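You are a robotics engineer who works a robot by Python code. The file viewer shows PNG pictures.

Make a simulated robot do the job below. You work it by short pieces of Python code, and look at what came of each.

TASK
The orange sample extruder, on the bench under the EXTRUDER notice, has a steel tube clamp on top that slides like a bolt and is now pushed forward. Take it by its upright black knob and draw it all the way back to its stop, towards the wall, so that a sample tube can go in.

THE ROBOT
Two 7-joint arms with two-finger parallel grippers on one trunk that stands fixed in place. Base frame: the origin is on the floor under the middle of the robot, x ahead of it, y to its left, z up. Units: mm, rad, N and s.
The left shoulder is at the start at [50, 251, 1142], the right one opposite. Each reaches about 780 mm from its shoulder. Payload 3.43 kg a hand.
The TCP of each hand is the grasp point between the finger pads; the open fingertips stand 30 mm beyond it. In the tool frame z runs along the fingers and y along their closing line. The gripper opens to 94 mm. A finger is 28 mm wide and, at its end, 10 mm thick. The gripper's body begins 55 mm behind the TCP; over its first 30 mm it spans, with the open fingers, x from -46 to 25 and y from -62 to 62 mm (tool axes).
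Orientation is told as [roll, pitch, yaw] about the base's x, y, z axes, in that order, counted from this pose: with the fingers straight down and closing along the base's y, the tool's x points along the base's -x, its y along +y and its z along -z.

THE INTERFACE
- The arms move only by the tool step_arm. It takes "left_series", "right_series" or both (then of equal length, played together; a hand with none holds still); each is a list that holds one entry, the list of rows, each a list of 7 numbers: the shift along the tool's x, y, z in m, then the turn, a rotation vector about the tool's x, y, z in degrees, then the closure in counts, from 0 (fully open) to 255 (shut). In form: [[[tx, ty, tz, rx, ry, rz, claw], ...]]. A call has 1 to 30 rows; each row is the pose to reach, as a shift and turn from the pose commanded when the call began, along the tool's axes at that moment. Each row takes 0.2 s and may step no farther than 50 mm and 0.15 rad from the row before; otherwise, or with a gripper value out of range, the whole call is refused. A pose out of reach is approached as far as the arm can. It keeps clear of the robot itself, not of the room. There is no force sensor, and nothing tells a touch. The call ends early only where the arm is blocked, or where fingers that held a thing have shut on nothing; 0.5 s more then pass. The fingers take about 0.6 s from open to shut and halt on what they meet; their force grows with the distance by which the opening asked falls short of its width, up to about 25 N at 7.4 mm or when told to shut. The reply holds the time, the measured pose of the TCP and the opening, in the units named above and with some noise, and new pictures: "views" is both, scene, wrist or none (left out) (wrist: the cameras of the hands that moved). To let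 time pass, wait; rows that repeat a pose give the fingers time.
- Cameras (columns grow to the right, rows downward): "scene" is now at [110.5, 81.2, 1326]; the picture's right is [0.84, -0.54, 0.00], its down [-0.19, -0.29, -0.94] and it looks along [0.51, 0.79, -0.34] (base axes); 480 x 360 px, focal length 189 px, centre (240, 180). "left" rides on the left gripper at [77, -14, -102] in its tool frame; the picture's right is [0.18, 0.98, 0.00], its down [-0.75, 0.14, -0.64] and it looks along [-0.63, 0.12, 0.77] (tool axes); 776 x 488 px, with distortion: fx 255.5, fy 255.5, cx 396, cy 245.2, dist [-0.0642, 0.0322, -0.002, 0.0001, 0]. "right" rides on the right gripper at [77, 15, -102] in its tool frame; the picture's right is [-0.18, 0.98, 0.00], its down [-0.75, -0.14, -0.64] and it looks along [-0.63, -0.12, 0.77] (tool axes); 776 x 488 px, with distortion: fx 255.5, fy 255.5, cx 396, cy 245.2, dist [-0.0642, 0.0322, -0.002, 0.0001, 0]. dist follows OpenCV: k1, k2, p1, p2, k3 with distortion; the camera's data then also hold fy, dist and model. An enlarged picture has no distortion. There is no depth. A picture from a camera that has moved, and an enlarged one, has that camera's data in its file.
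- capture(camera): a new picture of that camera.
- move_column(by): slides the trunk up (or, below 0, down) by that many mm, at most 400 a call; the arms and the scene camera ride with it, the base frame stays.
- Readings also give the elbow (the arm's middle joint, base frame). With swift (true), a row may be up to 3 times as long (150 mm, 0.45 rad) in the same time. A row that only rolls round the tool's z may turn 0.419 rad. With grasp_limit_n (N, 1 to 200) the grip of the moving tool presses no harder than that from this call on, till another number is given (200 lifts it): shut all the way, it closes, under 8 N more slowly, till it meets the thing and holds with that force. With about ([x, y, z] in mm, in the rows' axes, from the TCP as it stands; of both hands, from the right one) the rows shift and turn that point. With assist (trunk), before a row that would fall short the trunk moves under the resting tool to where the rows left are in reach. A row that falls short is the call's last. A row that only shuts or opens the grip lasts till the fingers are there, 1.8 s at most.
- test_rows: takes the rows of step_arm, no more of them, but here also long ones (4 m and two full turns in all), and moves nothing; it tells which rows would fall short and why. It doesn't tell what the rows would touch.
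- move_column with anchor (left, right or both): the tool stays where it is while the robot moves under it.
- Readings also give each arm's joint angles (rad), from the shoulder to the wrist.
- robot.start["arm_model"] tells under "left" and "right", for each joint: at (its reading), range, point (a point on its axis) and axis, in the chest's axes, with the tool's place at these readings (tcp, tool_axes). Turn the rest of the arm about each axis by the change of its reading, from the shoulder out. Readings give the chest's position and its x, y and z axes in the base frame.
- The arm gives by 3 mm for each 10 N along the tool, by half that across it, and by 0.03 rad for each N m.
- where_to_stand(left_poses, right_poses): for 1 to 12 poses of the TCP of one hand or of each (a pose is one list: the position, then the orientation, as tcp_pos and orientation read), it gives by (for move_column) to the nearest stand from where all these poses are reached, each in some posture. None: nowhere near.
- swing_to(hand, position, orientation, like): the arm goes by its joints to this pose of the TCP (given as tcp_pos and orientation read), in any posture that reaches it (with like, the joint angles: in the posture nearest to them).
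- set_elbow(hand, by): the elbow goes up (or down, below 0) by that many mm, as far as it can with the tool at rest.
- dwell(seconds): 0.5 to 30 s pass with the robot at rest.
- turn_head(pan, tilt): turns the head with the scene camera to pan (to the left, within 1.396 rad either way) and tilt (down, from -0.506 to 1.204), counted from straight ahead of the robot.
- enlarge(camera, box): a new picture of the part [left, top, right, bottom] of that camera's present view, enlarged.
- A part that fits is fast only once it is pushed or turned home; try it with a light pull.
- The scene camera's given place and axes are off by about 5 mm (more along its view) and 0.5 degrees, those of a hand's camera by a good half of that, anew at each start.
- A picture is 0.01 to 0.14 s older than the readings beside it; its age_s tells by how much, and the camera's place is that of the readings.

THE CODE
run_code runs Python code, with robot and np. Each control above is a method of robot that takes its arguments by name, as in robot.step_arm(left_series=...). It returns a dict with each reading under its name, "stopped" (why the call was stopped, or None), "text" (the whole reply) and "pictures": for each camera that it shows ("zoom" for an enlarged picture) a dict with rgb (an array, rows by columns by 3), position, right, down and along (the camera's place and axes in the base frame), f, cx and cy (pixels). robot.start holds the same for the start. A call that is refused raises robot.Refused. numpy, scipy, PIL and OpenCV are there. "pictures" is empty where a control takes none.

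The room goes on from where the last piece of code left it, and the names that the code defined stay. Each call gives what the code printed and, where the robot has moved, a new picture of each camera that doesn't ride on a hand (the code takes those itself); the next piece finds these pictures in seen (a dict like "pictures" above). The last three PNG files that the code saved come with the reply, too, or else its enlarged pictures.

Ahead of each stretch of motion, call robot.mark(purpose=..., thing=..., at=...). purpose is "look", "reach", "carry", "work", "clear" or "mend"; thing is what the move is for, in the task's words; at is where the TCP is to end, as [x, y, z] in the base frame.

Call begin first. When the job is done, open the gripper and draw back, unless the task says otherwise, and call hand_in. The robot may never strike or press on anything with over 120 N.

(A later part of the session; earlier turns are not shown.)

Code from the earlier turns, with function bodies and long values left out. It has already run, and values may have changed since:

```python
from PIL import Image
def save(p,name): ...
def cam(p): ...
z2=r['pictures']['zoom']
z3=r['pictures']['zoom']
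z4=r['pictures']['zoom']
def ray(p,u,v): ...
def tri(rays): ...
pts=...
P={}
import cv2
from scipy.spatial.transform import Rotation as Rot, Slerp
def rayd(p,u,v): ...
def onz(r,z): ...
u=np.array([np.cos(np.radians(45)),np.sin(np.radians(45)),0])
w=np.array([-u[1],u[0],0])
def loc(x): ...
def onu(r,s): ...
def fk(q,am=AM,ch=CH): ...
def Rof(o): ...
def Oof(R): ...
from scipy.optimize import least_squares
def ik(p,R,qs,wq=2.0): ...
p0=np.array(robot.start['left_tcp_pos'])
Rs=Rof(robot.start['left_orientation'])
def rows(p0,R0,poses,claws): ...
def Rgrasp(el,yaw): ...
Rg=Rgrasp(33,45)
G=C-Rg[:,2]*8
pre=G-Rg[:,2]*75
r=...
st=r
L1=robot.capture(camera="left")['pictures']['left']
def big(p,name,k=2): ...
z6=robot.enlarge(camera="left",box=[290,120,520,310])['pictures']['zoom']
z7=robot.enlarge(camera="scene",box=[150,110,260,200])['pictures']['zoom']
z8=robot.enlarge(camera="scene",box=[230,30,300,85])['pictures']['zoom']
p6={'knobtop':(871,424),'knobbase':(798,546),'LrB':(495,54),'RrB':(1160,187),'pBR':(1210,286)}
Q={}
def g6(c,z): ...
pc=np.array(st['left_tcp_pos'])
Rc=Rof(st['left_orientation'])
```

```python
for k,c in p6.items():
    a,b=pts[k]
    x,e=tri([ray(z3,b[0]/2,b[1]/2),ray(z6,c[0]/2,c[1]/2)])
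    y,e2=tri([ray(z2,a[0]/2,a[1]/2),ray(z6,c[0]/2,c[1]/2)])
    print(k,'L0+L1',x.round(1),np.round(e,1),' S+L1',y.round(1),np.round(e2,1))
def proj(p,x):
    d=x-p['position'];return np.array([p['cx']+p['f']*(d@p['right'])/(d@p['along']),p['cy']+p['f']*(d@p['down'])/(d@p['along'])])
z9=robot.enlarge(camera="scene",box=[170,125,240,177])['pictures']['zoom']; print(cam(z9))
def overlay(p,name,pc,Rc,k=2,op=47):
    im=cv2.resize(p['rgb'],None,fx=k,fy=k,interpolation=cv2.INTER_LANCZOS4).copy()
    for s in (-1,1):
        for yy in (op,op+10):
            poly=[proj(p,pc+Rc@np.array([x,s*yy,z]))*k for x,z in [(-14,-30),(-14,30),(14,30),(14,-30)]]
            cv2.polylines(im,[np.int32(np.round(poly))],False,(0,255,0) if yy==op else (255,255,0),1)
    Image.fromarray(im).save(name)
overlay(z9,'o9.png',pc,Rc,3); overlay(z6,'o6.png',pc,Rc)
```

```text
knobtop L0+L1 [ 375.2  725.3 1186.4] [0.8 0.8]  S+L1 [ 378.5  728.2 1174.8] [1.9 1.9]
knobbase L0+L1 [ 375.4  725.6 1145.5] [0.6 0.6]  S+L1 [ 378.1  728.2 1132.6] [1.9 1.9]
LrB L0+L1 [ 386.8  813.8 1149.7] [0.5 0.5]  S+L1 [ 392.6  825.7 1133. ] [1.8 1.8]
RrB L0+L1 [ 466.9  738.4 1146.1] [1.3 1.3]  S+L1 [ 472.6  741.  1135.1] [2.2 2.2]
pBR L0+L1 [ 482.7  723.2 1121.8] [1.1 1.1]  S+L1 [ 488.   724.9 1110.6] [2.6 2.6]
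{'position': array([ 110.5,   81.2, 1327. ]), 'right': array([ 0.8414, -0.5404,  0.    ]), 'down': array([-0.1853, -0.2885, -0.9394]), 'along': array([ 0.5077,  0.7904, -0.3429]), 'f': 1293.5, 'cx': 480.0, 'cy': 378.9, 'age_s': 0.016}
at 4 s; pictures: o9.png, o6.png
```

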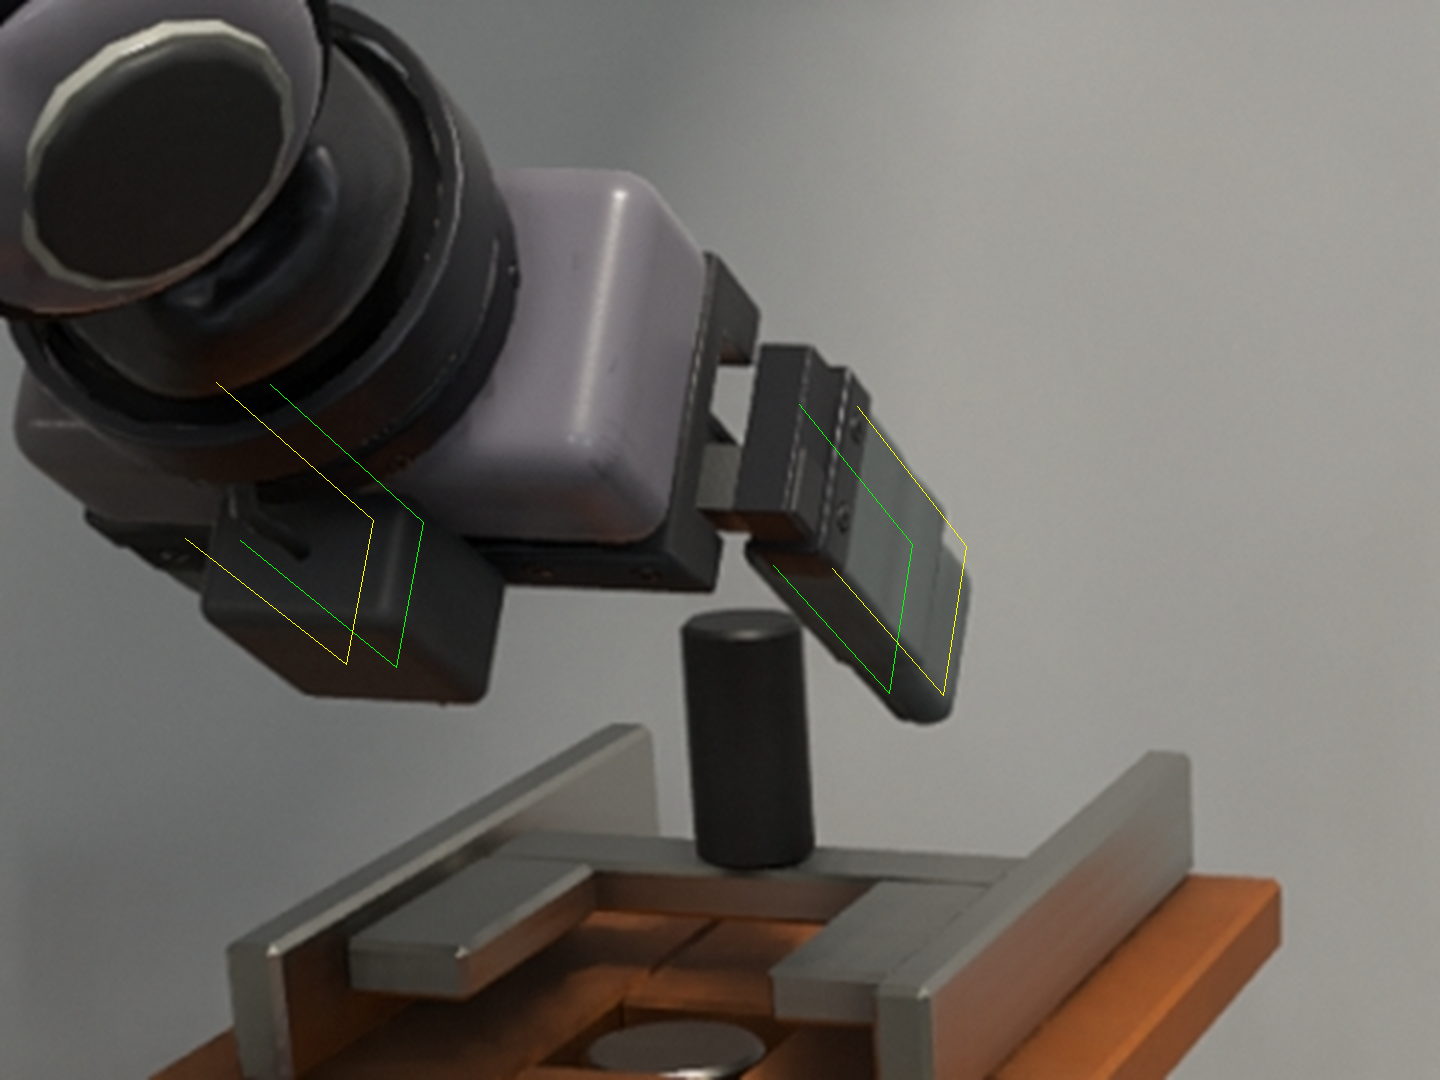

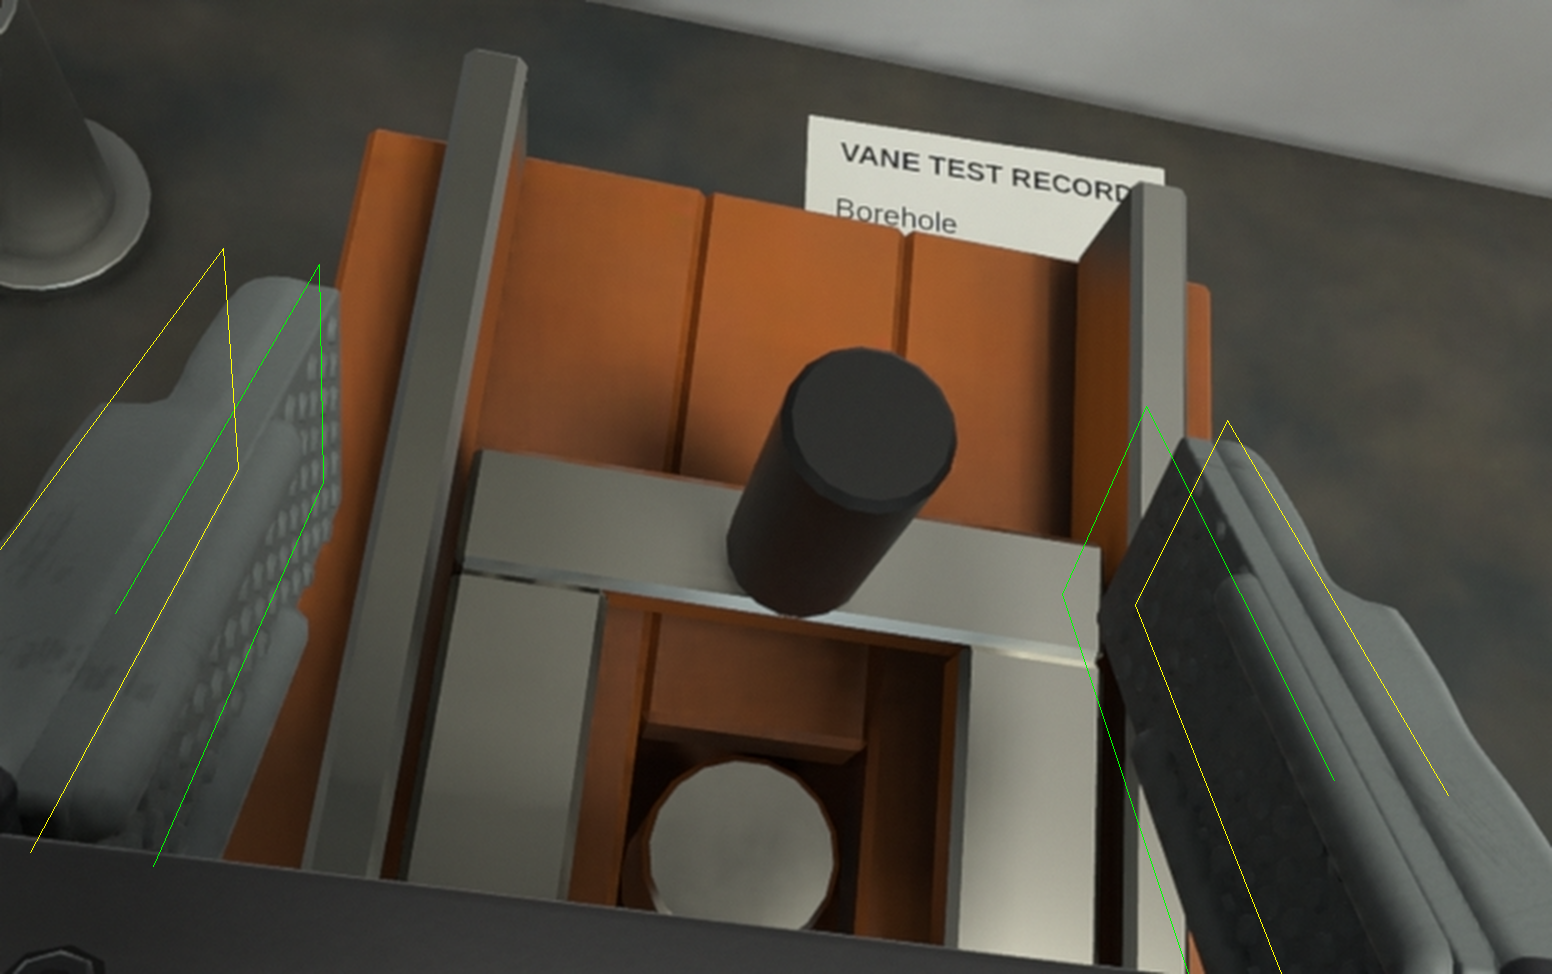

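```python
def corr(p,d):
    M=np.array([p['right'],p['down'],p['along']]).T
    M2=M@Rot.from_rotvec(d[3:]).as_matrix()
    q=dict(p);q['position']=p['position']+M@d[:3];q['right'],q['down'],q['along']=M2.T
    return q
names=[k for k in pts if k not in('red',)]
obs=[]
for i,k in enumerate(names):
    sg=2.5 if k=='knobbase' else 1.2
    obs.append(('S',z2,i,np.array(pts[k][0])/2,sg));obs.append(('L0',z3,i,np.array(pts[k][1])/2,sg*1.3))
    if k in p6: obs.append(('L',z6,i,np.array(p6[k])/2,sg*1.3))
ctrl=[('L',z6,pc+Rc@np.array(t),np.array(c)/2,2.5) for t,c in [((13.5,-47,30),(340,290)),((-13.5,-47,30),(340,497)),((13.5,47,30),(1186,437)),((-13.5,47,30),(1098,618))]]
ctrl+=[('S',z9,pc+Rc@np.array(t),np.array(c)/3,2) for t,c in [((-13.5,47,30),(897,720)),((-13.5,57,30),(950,724))]]
ctrl+=[('S',z4,p0+Rs@np.array(t),np.array(c),3) for t,c in [((13.5,47,30),(220,324)),((-13.5,47,30),(286,322))]]
def cams(x): return {'S':x[:6],'L':x[6:12],'L0':x[6:12]+x[12:18]}
def res(x):
    D=cams(x);X=x[18:].reshape(-1,3);r=[]
    for c,p,i,uv,sg in obs: r+=list((proj(corr(p,D[c]),X[i])-uv)/sg)
    for c,p,Xc,uv,sg in ctrl: r+=list((proj(corr(p,D[c]),Xc)-uv)/sg)
    r+=list(x[:18]/np.array([5,5,8,.009,.009,.009,3,3,4,.005,.005,.005,.7,.7,.7,.002,.002,.002]))
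    return np.array(r)
s=least_squares(res,np.r_[np.zeros(18),np.concatenate([P[k]+[-15,-38,14] for k in names])],x_scale='jac')
D=cams(s.x);X=dict(zip(names,s.x[18:].reshape(-1,3)))
cov=np.linalg.inv(s.jac.T@s.jac)
print(s.cost,{k:v.round(4) for k,v in D.items()},np.sqrt(np.diag(cov))[18:21])
for k in X: print(k,X[k].round(1),(Rc.T@(X[k]-pc)).round(1))
print(s.fun.round(1))
```

```text
7.243360097934557 {'S': array([-2.4116e+00, -3.6502e+00,  4.7763e+00,  2.4000e-03,  7.0000e-04,
        2.8000e-03]), 'L': array([-3.6104e+00, -3.2966e+00,  3.2725e+00, -4.0000e-04,  2.4000e-03,
       -3.6000e-03]), 'L0': array([-3.4367e+00, -3.2217e+00,  3.1319e+00, -8.0000e-04,  3.3000e-03,
       -3.7000e-03])} [0.59902588 0.55389418 0.91003546]
knobtop [ 377.7  731.5 1178.2] [ 4.7 13.3 36.4]
knobbase [ 377.5  731.6 1136.6] [-30.1  13.2  59.1]
LrF [ 279.4  710.7 1139.7] [-73.6 -41.5 -12.9]
LrB [ 390.1  824.3 1139.1] [ 12.8 -43.4 120.1]
RrF [ 359.9  632.2 1139. ] [-73.5  70.9 -11.5]
RrB [ 471.   744.7 1138.1] [ 12.3  70.1 121.3]
pFR [ 360.7  601.  1114.6] [-105.8   93.5  -16.1]
pFL [ 249.6  714.4 1113.8] [-105.4  -65.2  -14.2]
pBR [ 486.7  729.1 1113.6] [ -8.1  92.3 134.8]
forkLin [ 312.2  703.9 1135.4] [-67.1 -13.5   4.8]
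forkRin [ 352.8  667.5 1133.7] [-67.   41.    8.2]
[ 0.3  0.4  0.5 -0.   0.2  0.   0.4  0.1  0.2  0.  -0.1  0.1 -0.3  0.
 -0.1  0.2  0.1 -0.4 -0.3 -0.2 -0.3 -0.  -0.2  0.1 -0.1  0.2 -0.5  0.5
  0.   0.   0.4 -0.2  0.1 -0.   0.  -0.1 -0.1  0.  -0.   0.1  0.3 -0.1
  0.1  0.1 -0.2  0.2  0.4 -0.1  0.2 -0.3 -0.1  0.  -0.1  0.1  0.2 -0.2
  0.3  0.8 -0.7 -0.5 -0.5 -0.3 -0.2 -0.2  0.1 -0.4  1.3  0.  -1.5 -0.3
 -0.5 -0.7  0.6  0.3  0.1  0.3 -1.2 -1.1  0.8 -0.1  0.5 -0.7  0.2  0.1
 -0.2 -0.2  0.5 -0. ]
at 4 s; pictures: none, as the robot has not moved
```

```python
C=np.array([377.6,731.5,1164]); G=C-Rg[:,2]*9
robot.mark(purpose="reach",thing="black knob of the tube clamp",at=[float(x) for x in G])
ss=[0.15,0.42,0.72,0.92,1.0]
poses=[(pc+(G-pc)*s_,Rc) for s_ in ss]+[(G,Rc)]
r=robot.step_arm(left_series=[rows(pc,Rc,poses,[30,65,100,125,145,255])],views="wrist")
print(r['text']); st=r
save(r['pictures']['left'],'L2.png')
z10=robot.enlarge(camera="left",box=[270,100,560,330])['pictures']['zoom']; big(z10,'z10.png')
z11=robot.enlarge(camera="scene",box=[170,135,240,187])['pictures']['zoom']; big(z11,'z11.png')
```

```text
time_s: 5.8
left_tcp_pos: [371.3, 726.1, 1169.4]
left_orientation: [-0.002, 0.999, -2.358]
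left_opening: 26.0
left_joint angles: [0.738, 2.0, -0.67, 1.599, -1.874, 0.852, 0.759]
left_elbow: [-13.9, 529.2, 1236.6]
right_tcp_pos: [275.7, 41.3, 1276.0]
right_orientation: [0.0, 0.001, 0.003]
right_opening: 94.0
right_joint angles: [2.241, -0.058, -1.176, 1.3, -0.951, 2.007, -1.504]
right_elbow: [279.9, -216.1, 1334.0]
left joints allow a turn about the tool's z of: [3.84, -2.269]
trunk travel left (down, up): [-357.0, 74.0]
chest position: [-0.6, 0.2, 1142.6]
chest axes: [[1.0, 0.0, 0.0001], [0.0, 1.0, 0.0], [-0.0001, 0.0, 1.0]]
head pan, tilt: [1.0, 0.351]
at 6 s; pictures: scene, L2.png, z10.png, z11.png
```

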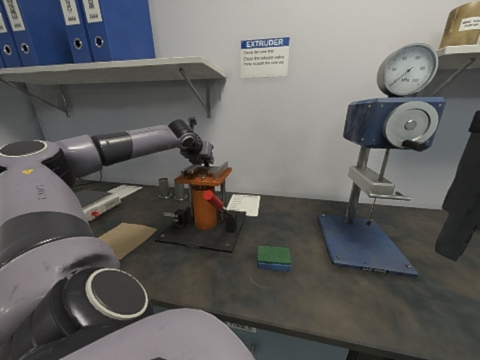

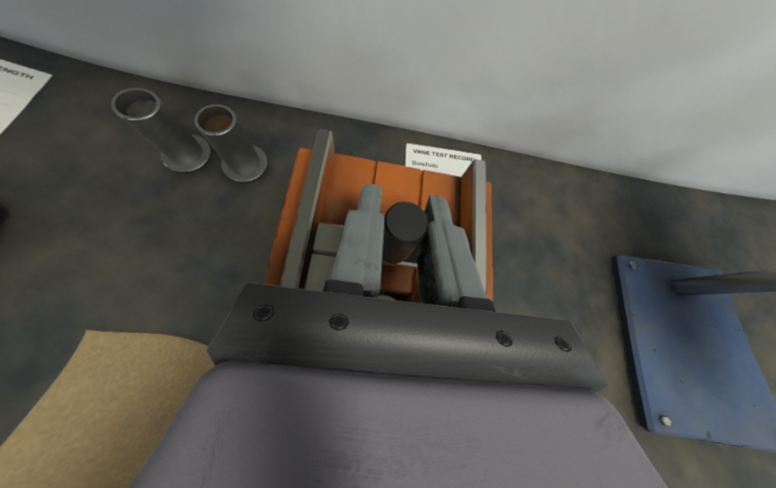

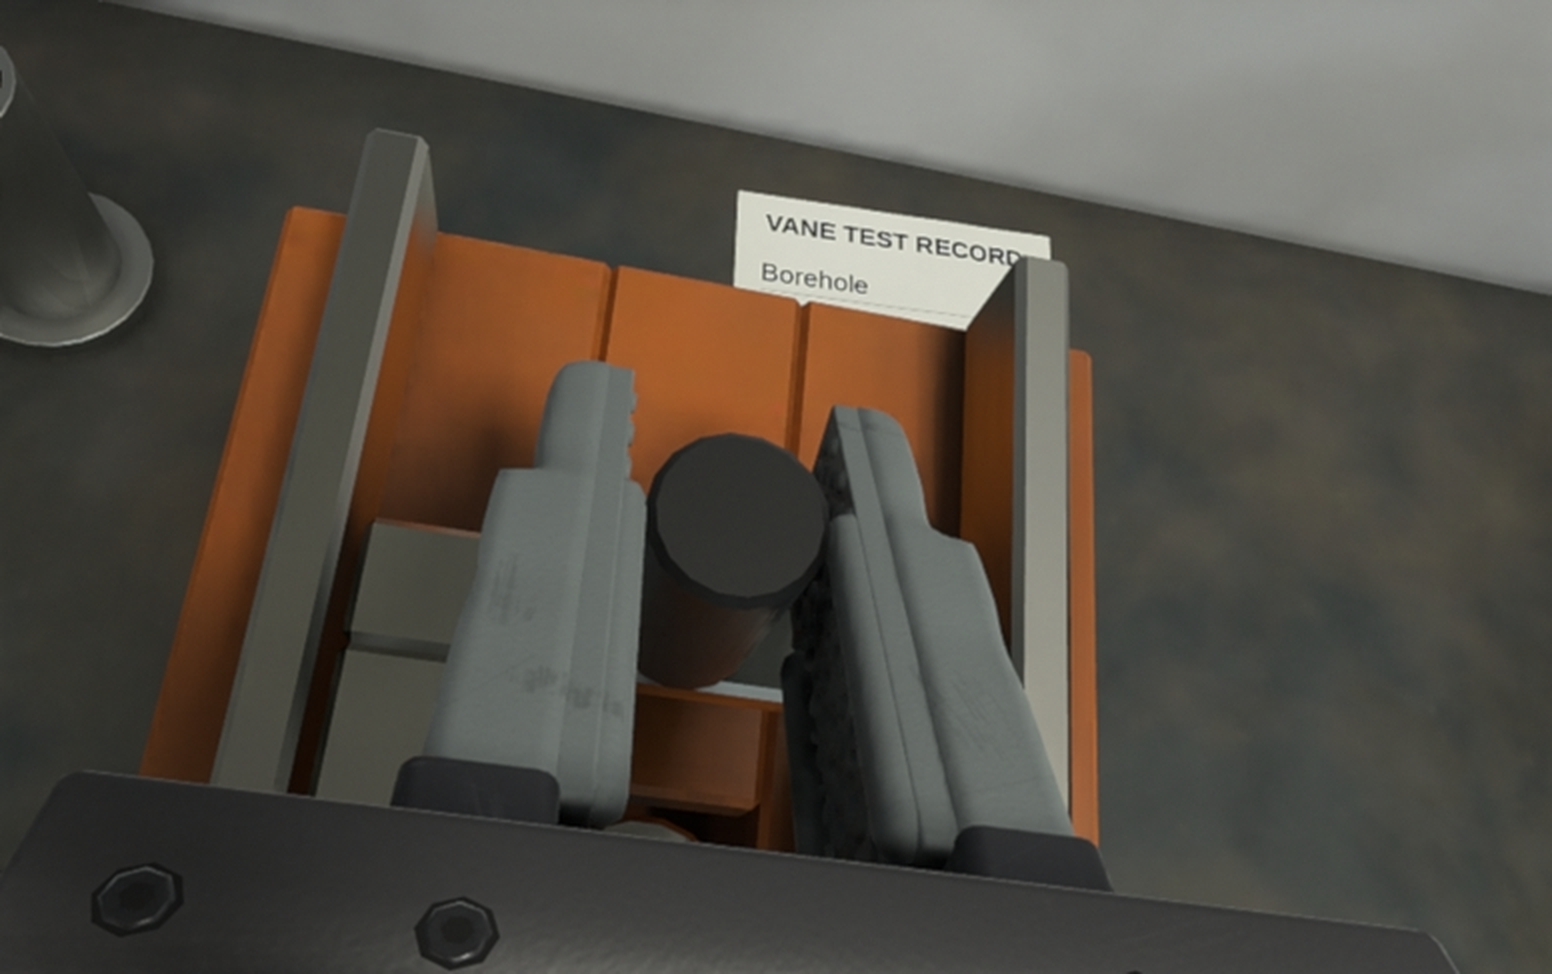

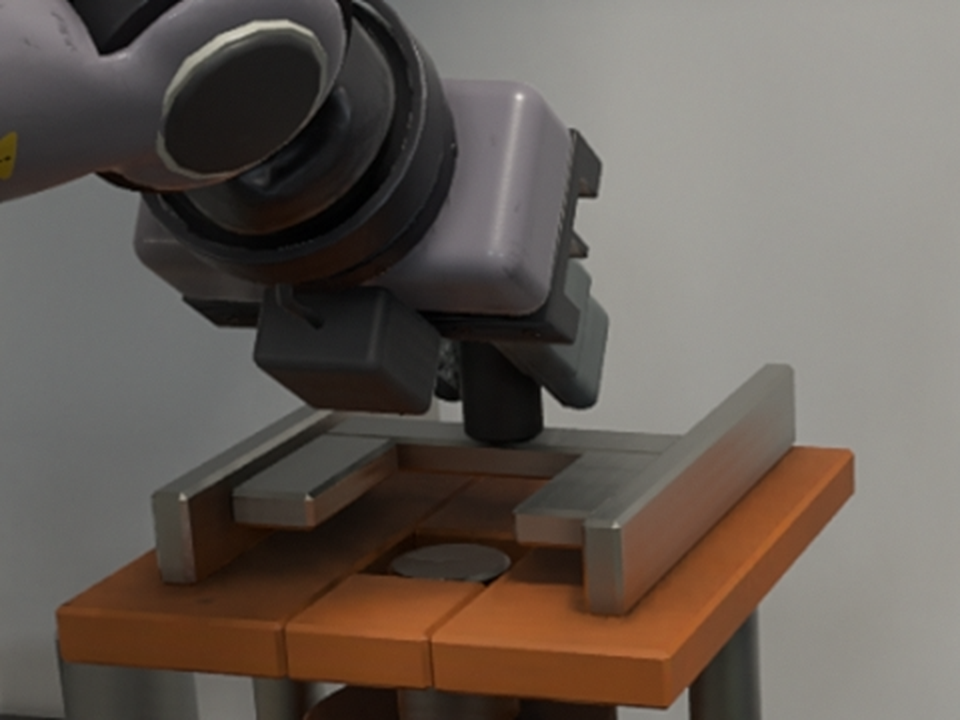

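```python
g0=np.array(st['left_tcp_pos'])
robot.mark(purpose="work",thing="tube clamp, drawn back by its black knob",at=[float(x) for x in G+u*60])
cmd=0
def slide(ds,claw=255):
    global cmd,st
    r=robot.step_arm(left_series=[rows(np.zeros(3),Rg,[(u*d,Rg) for d in ds],[claw]*len(ds))])
    cmd+=ds[-1];st=r
    d=np.array(r['left_tcp_pos'])-g0
    print('cmd',cmd,'along',(d@u).round(1),'side',(d@w).round(1),'dz',d[2].round(1),r['left_orientation'],r['left_opening'],r['stopped'])
slide([3,10,19,28,37,45])
print(st['text'])
z12=robot.enlarge(camera="left",box=[270,100,560,330])['pictures']['zoom']; big(z12,'z12.png')
z13=robot.enlarge(camera="scene",box=[170,135,240,187])['pictures']['zoom']; big(z13,'z13.png')
```

```text
cmd 45 along 43.8 side -1.5 dz -1.9 [-0.002, 0.994, -2.359] 26.0 None
time_s: 7.4
left_tcp_pos: [403.3, 756.0, 1167.5]
left_orientation: [-0.002, 0.994, -2.359]
left_opening: 26.0
left_joint angles: [0.597, 1.82, -0.429, 1.375, -1.916, 0.916, 0.611]
left_elbow: [24.7, 541.1, 1209.1]
right_tcp_pos: [275.5, 41.4, 1276.1]
right_orientation: [0.0, 0.001, 0.003]
right_opening: 94.0
right_joint angles: [2.241, -0.058, -1.176, 1.3, -0.951, 2.007, -1.504]
right_elbow: [279.9, -216.1, 1334.0]
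left joints allow a turn about the tool's z of: [3.665, -2.443]
trunk travel left (down, up): [-357.0, 74.0]
chest position: [-0.8, 0.2, 1142.7]
chest axes: [[1.0, 0.0, 0.0004], [0.0, 1.0, 0.0], [-0.0004, 0.0, 1.0]]
head pan, tilt: [1.0, 0.351]
at 7 s; pictures: scene, z12.png, z13.png
```

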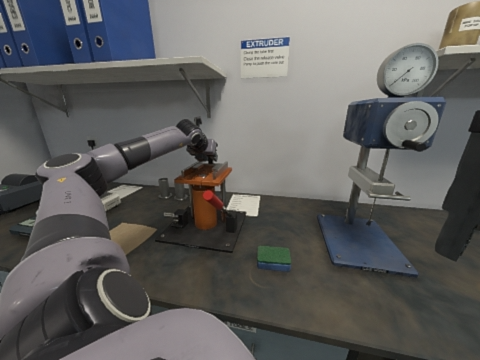

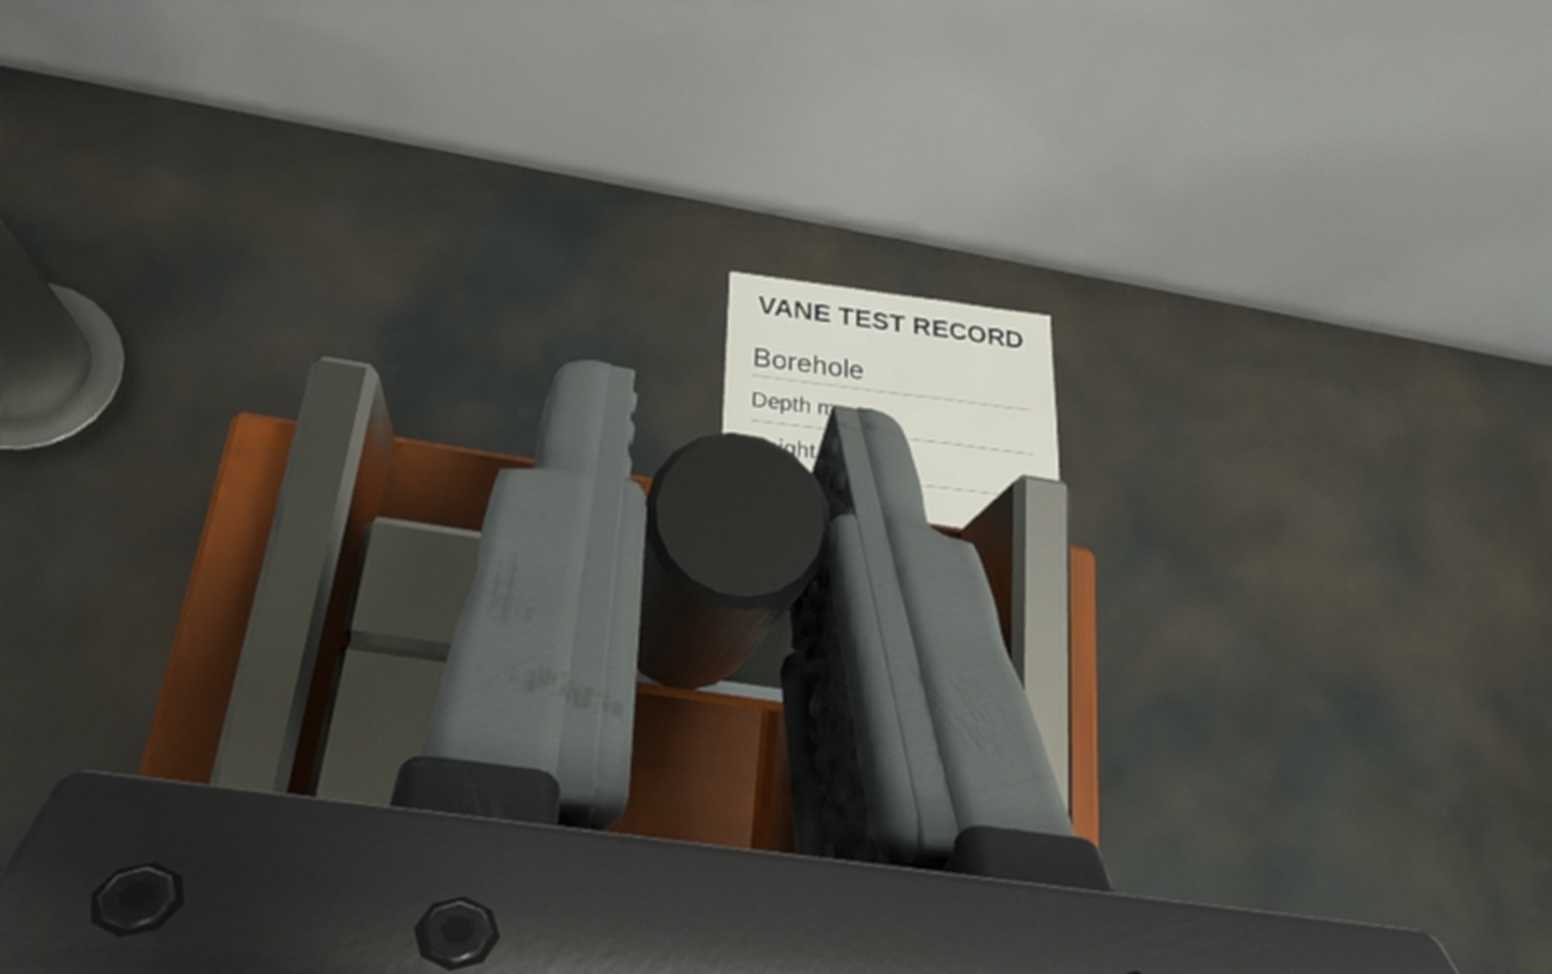

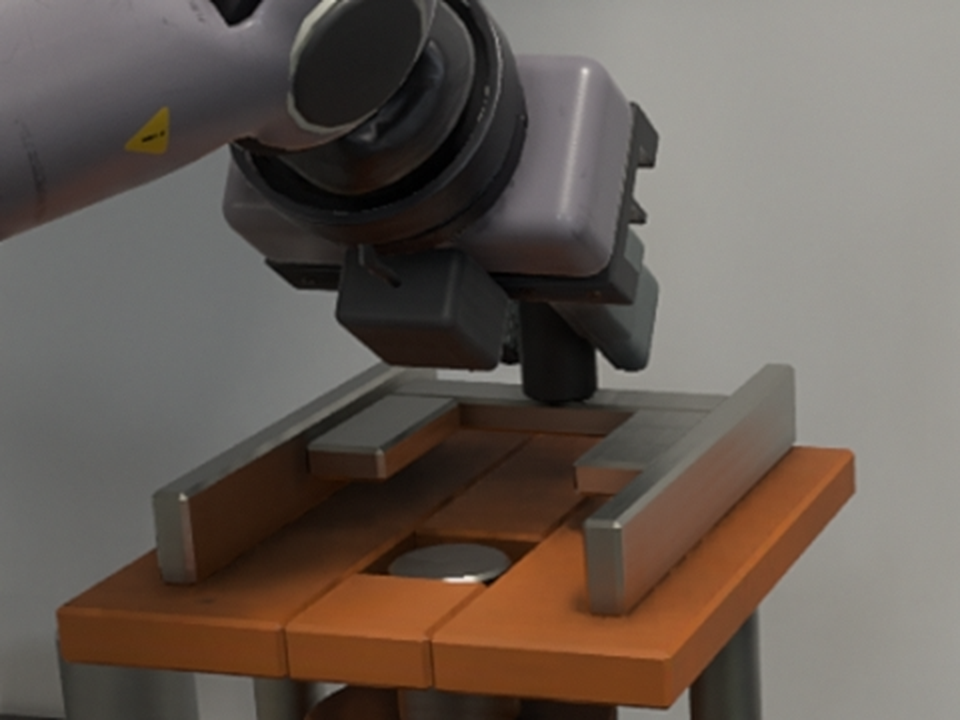

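```python
for i in range(4):
    slide([5,10])
    lag=cmd-(np.array(st['left_tcp_pos'])-g0)@u
    if lag>3.5 or st['stopped']: break
z14=robot.enlarge(camera="left",box=[270,100,560,330])['pictures']['zoom']; big(z14,'z14.png')
z15=robot.enlarge(camera="scene",box=[170,135,240,187])['pictures']['zoom']; big(z15,'z15.png')
```

```text
cmd 55 along 53.8 side 0.6 dz 0.7 [-0.002, 0.994, -2.359] 26.0 None
cmd 65 along 61.6 side -1.8 dz -0.2 [-0.002, 0.994, -2.356] 26.0 None
cmd 75 along 67.7 side 0.3 dz 2.8 [0.0, 0.993, -2.356] 22.6 None
at 10 s; pictures: scene, z14.png, z15.png
```

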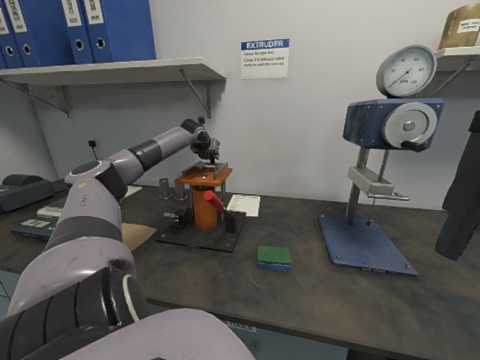

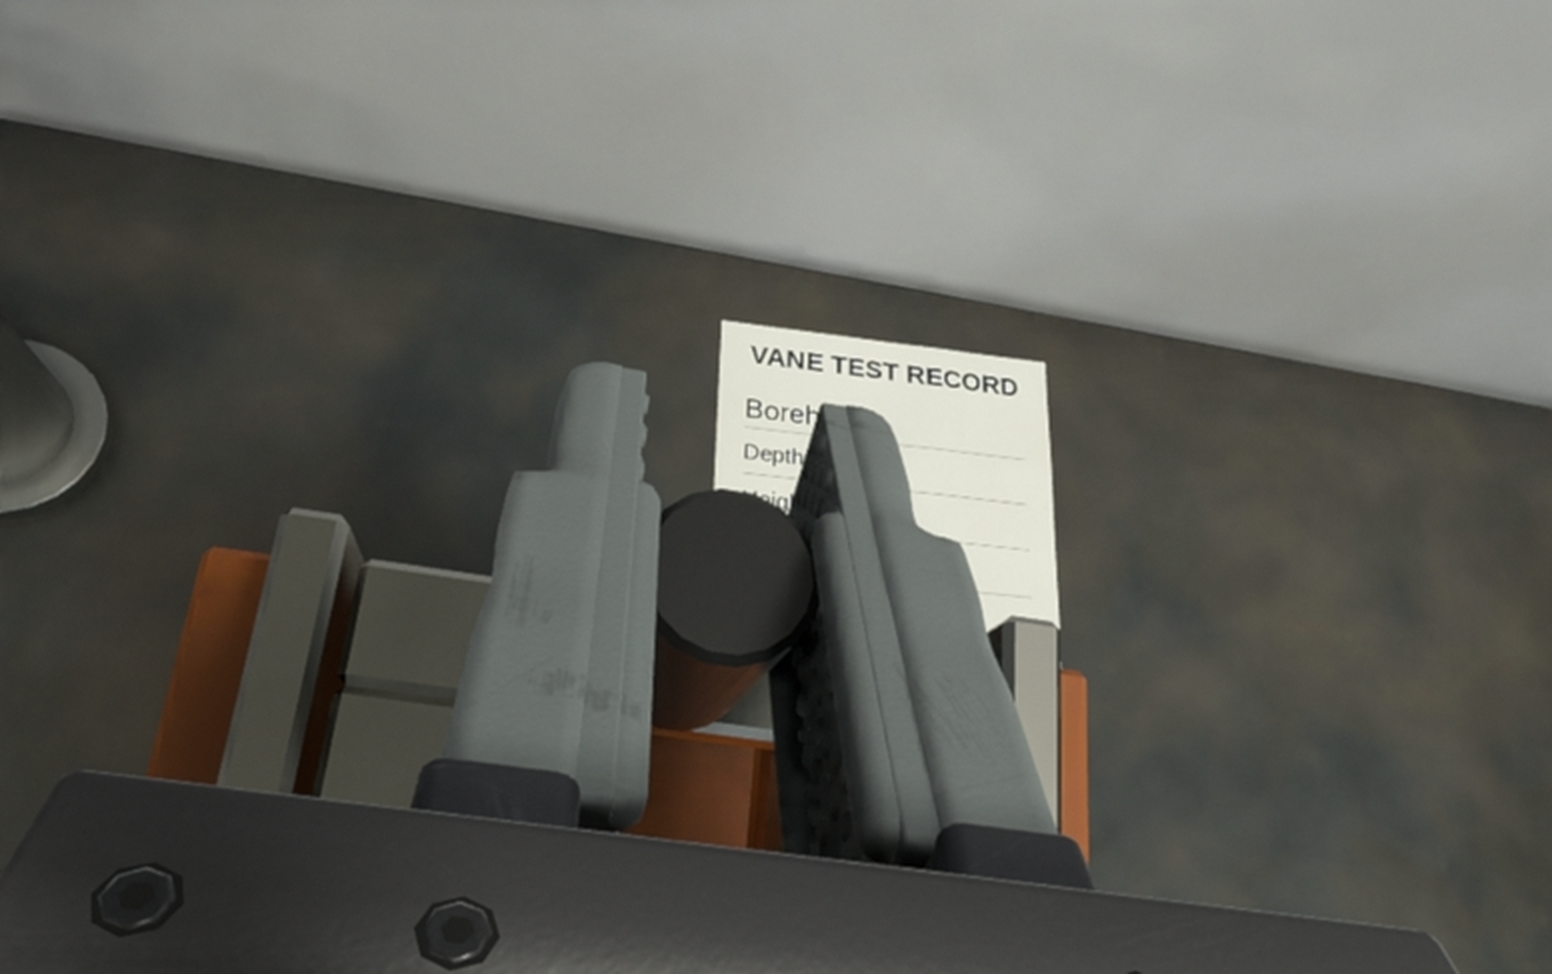

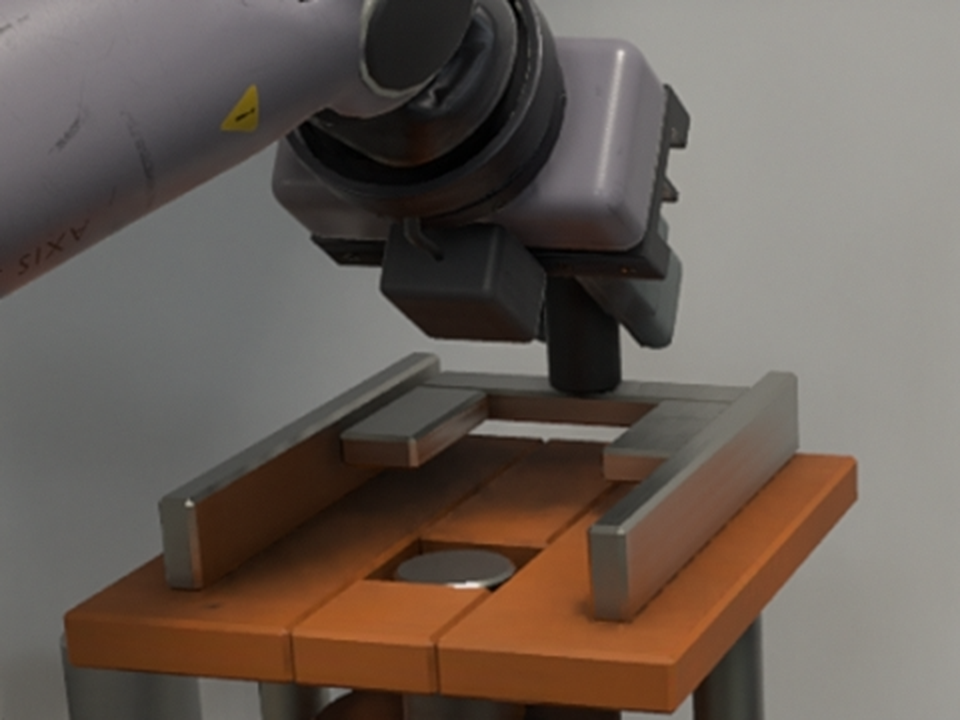

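```python
for n,p,bar,rail in [('start',z10,(378,519),(400,130)),('mid',z12,(378,518),(345,359)),('now',z14,(370,560),(315,510))]:
    q=corr(p,D['L'])
    a=onz(ray(q,bar[0]/2,bar[1]/2),1134.5);b=onz(ray(q,rail[0]/2,rail[1]/2),1139)
    print(n,'gap of bar to rail end',((b-a)@u).round(1),'rail end',b.round(1))
print(st['text'])
```

```text
start gap of bar to rail end 66.1 rail end [ 389.5  824.2 1139. ]
mid gap of bar to rail end 23.0 rail end [ 390.7  823.7 1139. ]
now gap of bar to rail end 5.0 rail end [ 391.2  824.9 1139. ]
time_s: 9.6
left_tcp_pos: [419.0, 774.2, 1172.2]
left_orientation: [0.0, 0.993, -2.356]
left_opening: 22.6
left_joint angles: [0.218, 1.707, 0.052, 1.21, -1.962, 0.969, 0.487]
left_elbow: [61.0, 544.5, 1189.8]
right_tcp_pos: [273.6, 38.7, 1276.6]
right_orientation: [0.005, -0.003, 0.001]
right_opening: 94.0
right_joint angles: [2.241, -0.058, -1.176, 1.3, -0.951, 2.007, -1.504]
right_elbow: [277.0, -216.1, 1332.1]
left joints allow a turn about the tool's z of: [3.491, -2.443]
trunk travel left (down, up): [-357.0, 74.0]
chest position: [-1.9, -3.0, 1142.6]
chest axes: [[1.0, 0.0, 0.0027], [0.0, 1.0, 0.0023], [-0.0027, -0.0023, 1.0]]
head pan, tilt: [1.0, 0.349]
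at 10 s; pictures: none, as the robot has not moved
```

```python
back=-u*95+np.array([0,0,95])
robot.mark(purpose="clear",thing="black knob of the tube clamp",at=[float(x) for x in G+u*71+back])
r=robot.step_arm(left_series=[rows(np.zeros(3),Rg,[(-u*4,Rg),(-u*4,Rg)],[255,120])])
print(r['left_tcp_pos'],r['left_opening'],r['stopped'])
if r['left_opening']>38:
    ss=[0.06,0.2,0.4,0.62,0.82,0.95,1]
    r=robot.step_arm(left_series=[rows(np.zeros(3),Rg,[(back*s_,Rg) for s_ in ss],[110,80,50,20,0,0,0])])
    print(r['text'])
z16=robot.enlarge(camera="left",box=[310,130,510,310])['pictures']['zoom']; big(z16,'z16.png')
z17=robot.enlarge(camera="scene",box=[170,145,240,197])['pictures']['zoom']; big(z17,'z17.png')
z18=robot.enlarge(camera="scene",box=[150,140,270,260])['pictures']['zoom']; save(z18,'z18.png')
```

```text
[420.6, 775.9, 1170.1] 49.6 None
time_s: 12.4
left_tcp_pos: [355.2, 708.5, 1263.2]
left_orientation: [0.0, 0.995, -2.358]
left_opening: 94.0
left_joint angles: [0.735, 1.936, -0.288, 1.506, -1.836, 1.199, 0.569]
left_elbow: [-2.4, 532.1, 1229.6]
right_tcp_pos: [277.0, 41.9, 1276.0]
right_orientation: [-0.001, -0.001, 0.002]
right_opening: 94.0
right_joint angles: [2.244, -0.059, -1.175, 1.295, -0.949, 2.011, -1.506]
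right_elbow: [280.2, -215.4, 1329.9]
left joints allow a turn about the tool's z of: [3.491, -2.443]
trunk travel left (down, up): [-357.0, 74.0]
chest position: [0.2, 0.1, 1141.9]
chest axes: [[1.0, 0.0, 0.0], [0.0, 1.0, 0.0], [0.0, 0.0, 1.0]]
head pan, tilt: [1.0, 0.351]
at 12 s; pictures: scene, z16.png, z17.png, z18.png
```

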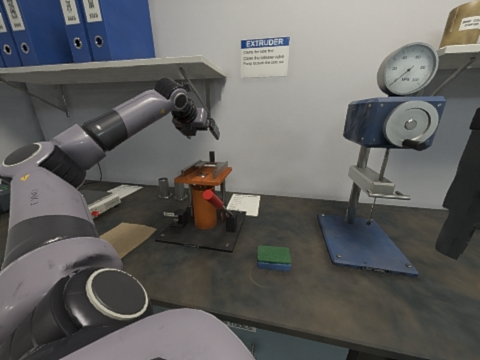

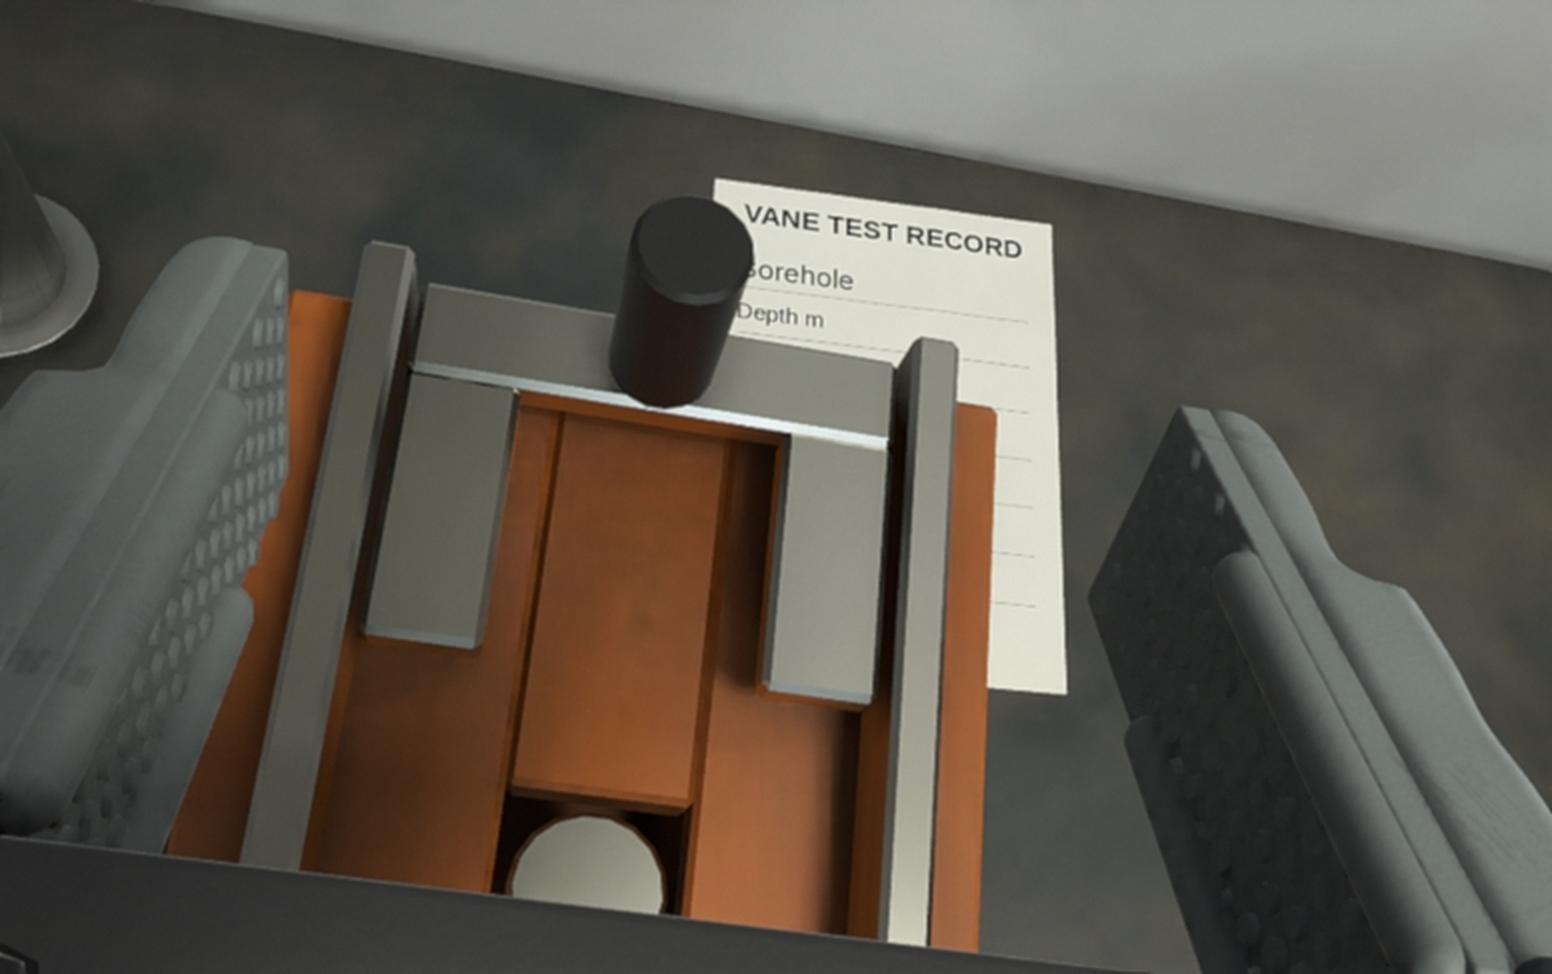

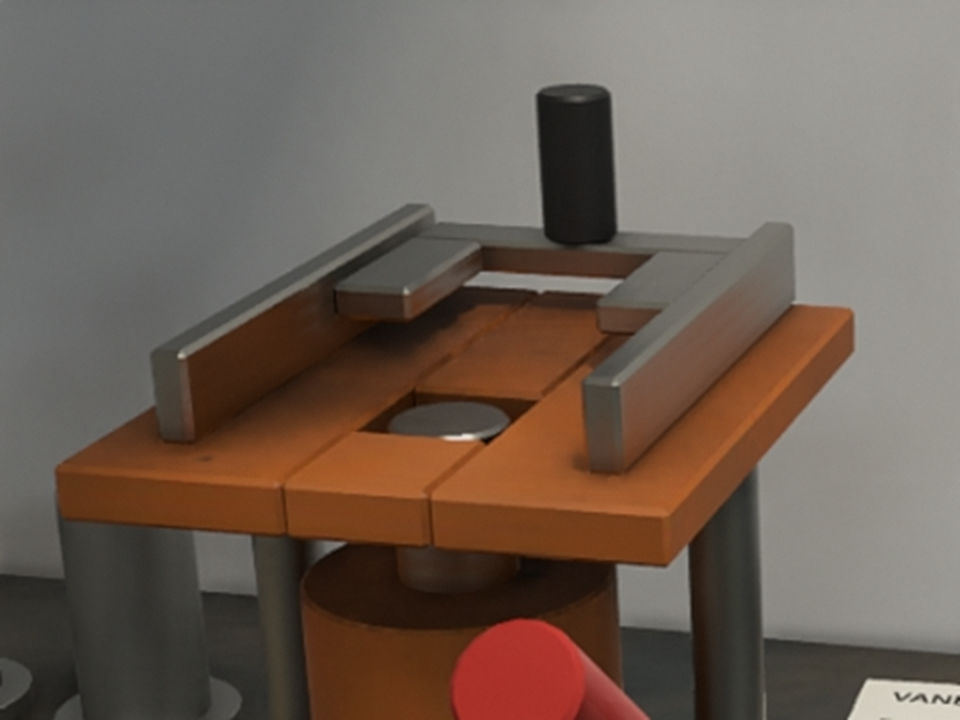

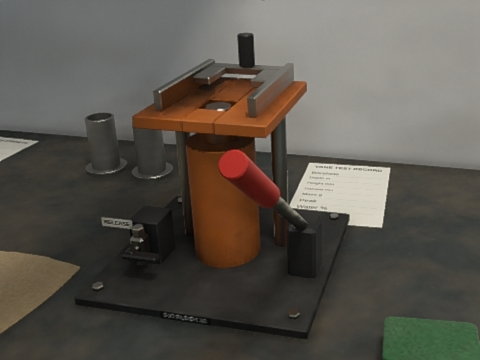

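```python
q=corr(z16,D['L'])
a=onz(ray(q,429/2,284/2),1134.5);b=onz(ray(q,391/2,243/2),1139)
print('gap',((b-a)@u).round(1))
k,e=tri([ray(q,692/2,245/2),ray(corr(z17,D['S']),573/2,92/2)]);print(k.round(1),e,'travel',((k-X['knobtop'])@u).round(1))
# fork tip against the rail's front end: pressed at the stop, and now
for p,f_,r_ in [(z15,(413,436),(189,502)),(z17,(407,290),(181,353)),(z2,(308,356),(182,355))]:
    q=corr(p,D['S']);print(((onz(ray(q,f_[0]/2,f_[1]/2),1135)-onz(ray(q,r_[0]/2,r_[1]/2),1139))@u).round(1))
```

```text
gap 5.0
[ 420.1  775.6 1178.3] [np.float64(0.7421917425714396), np.float64(0.7421917425714203)] travel 61.2
82.2
79.1
17.6
at 12 s; pictures: none, as the robot has not moved
```

Request:
hand_in()

```text
Handed in.
```

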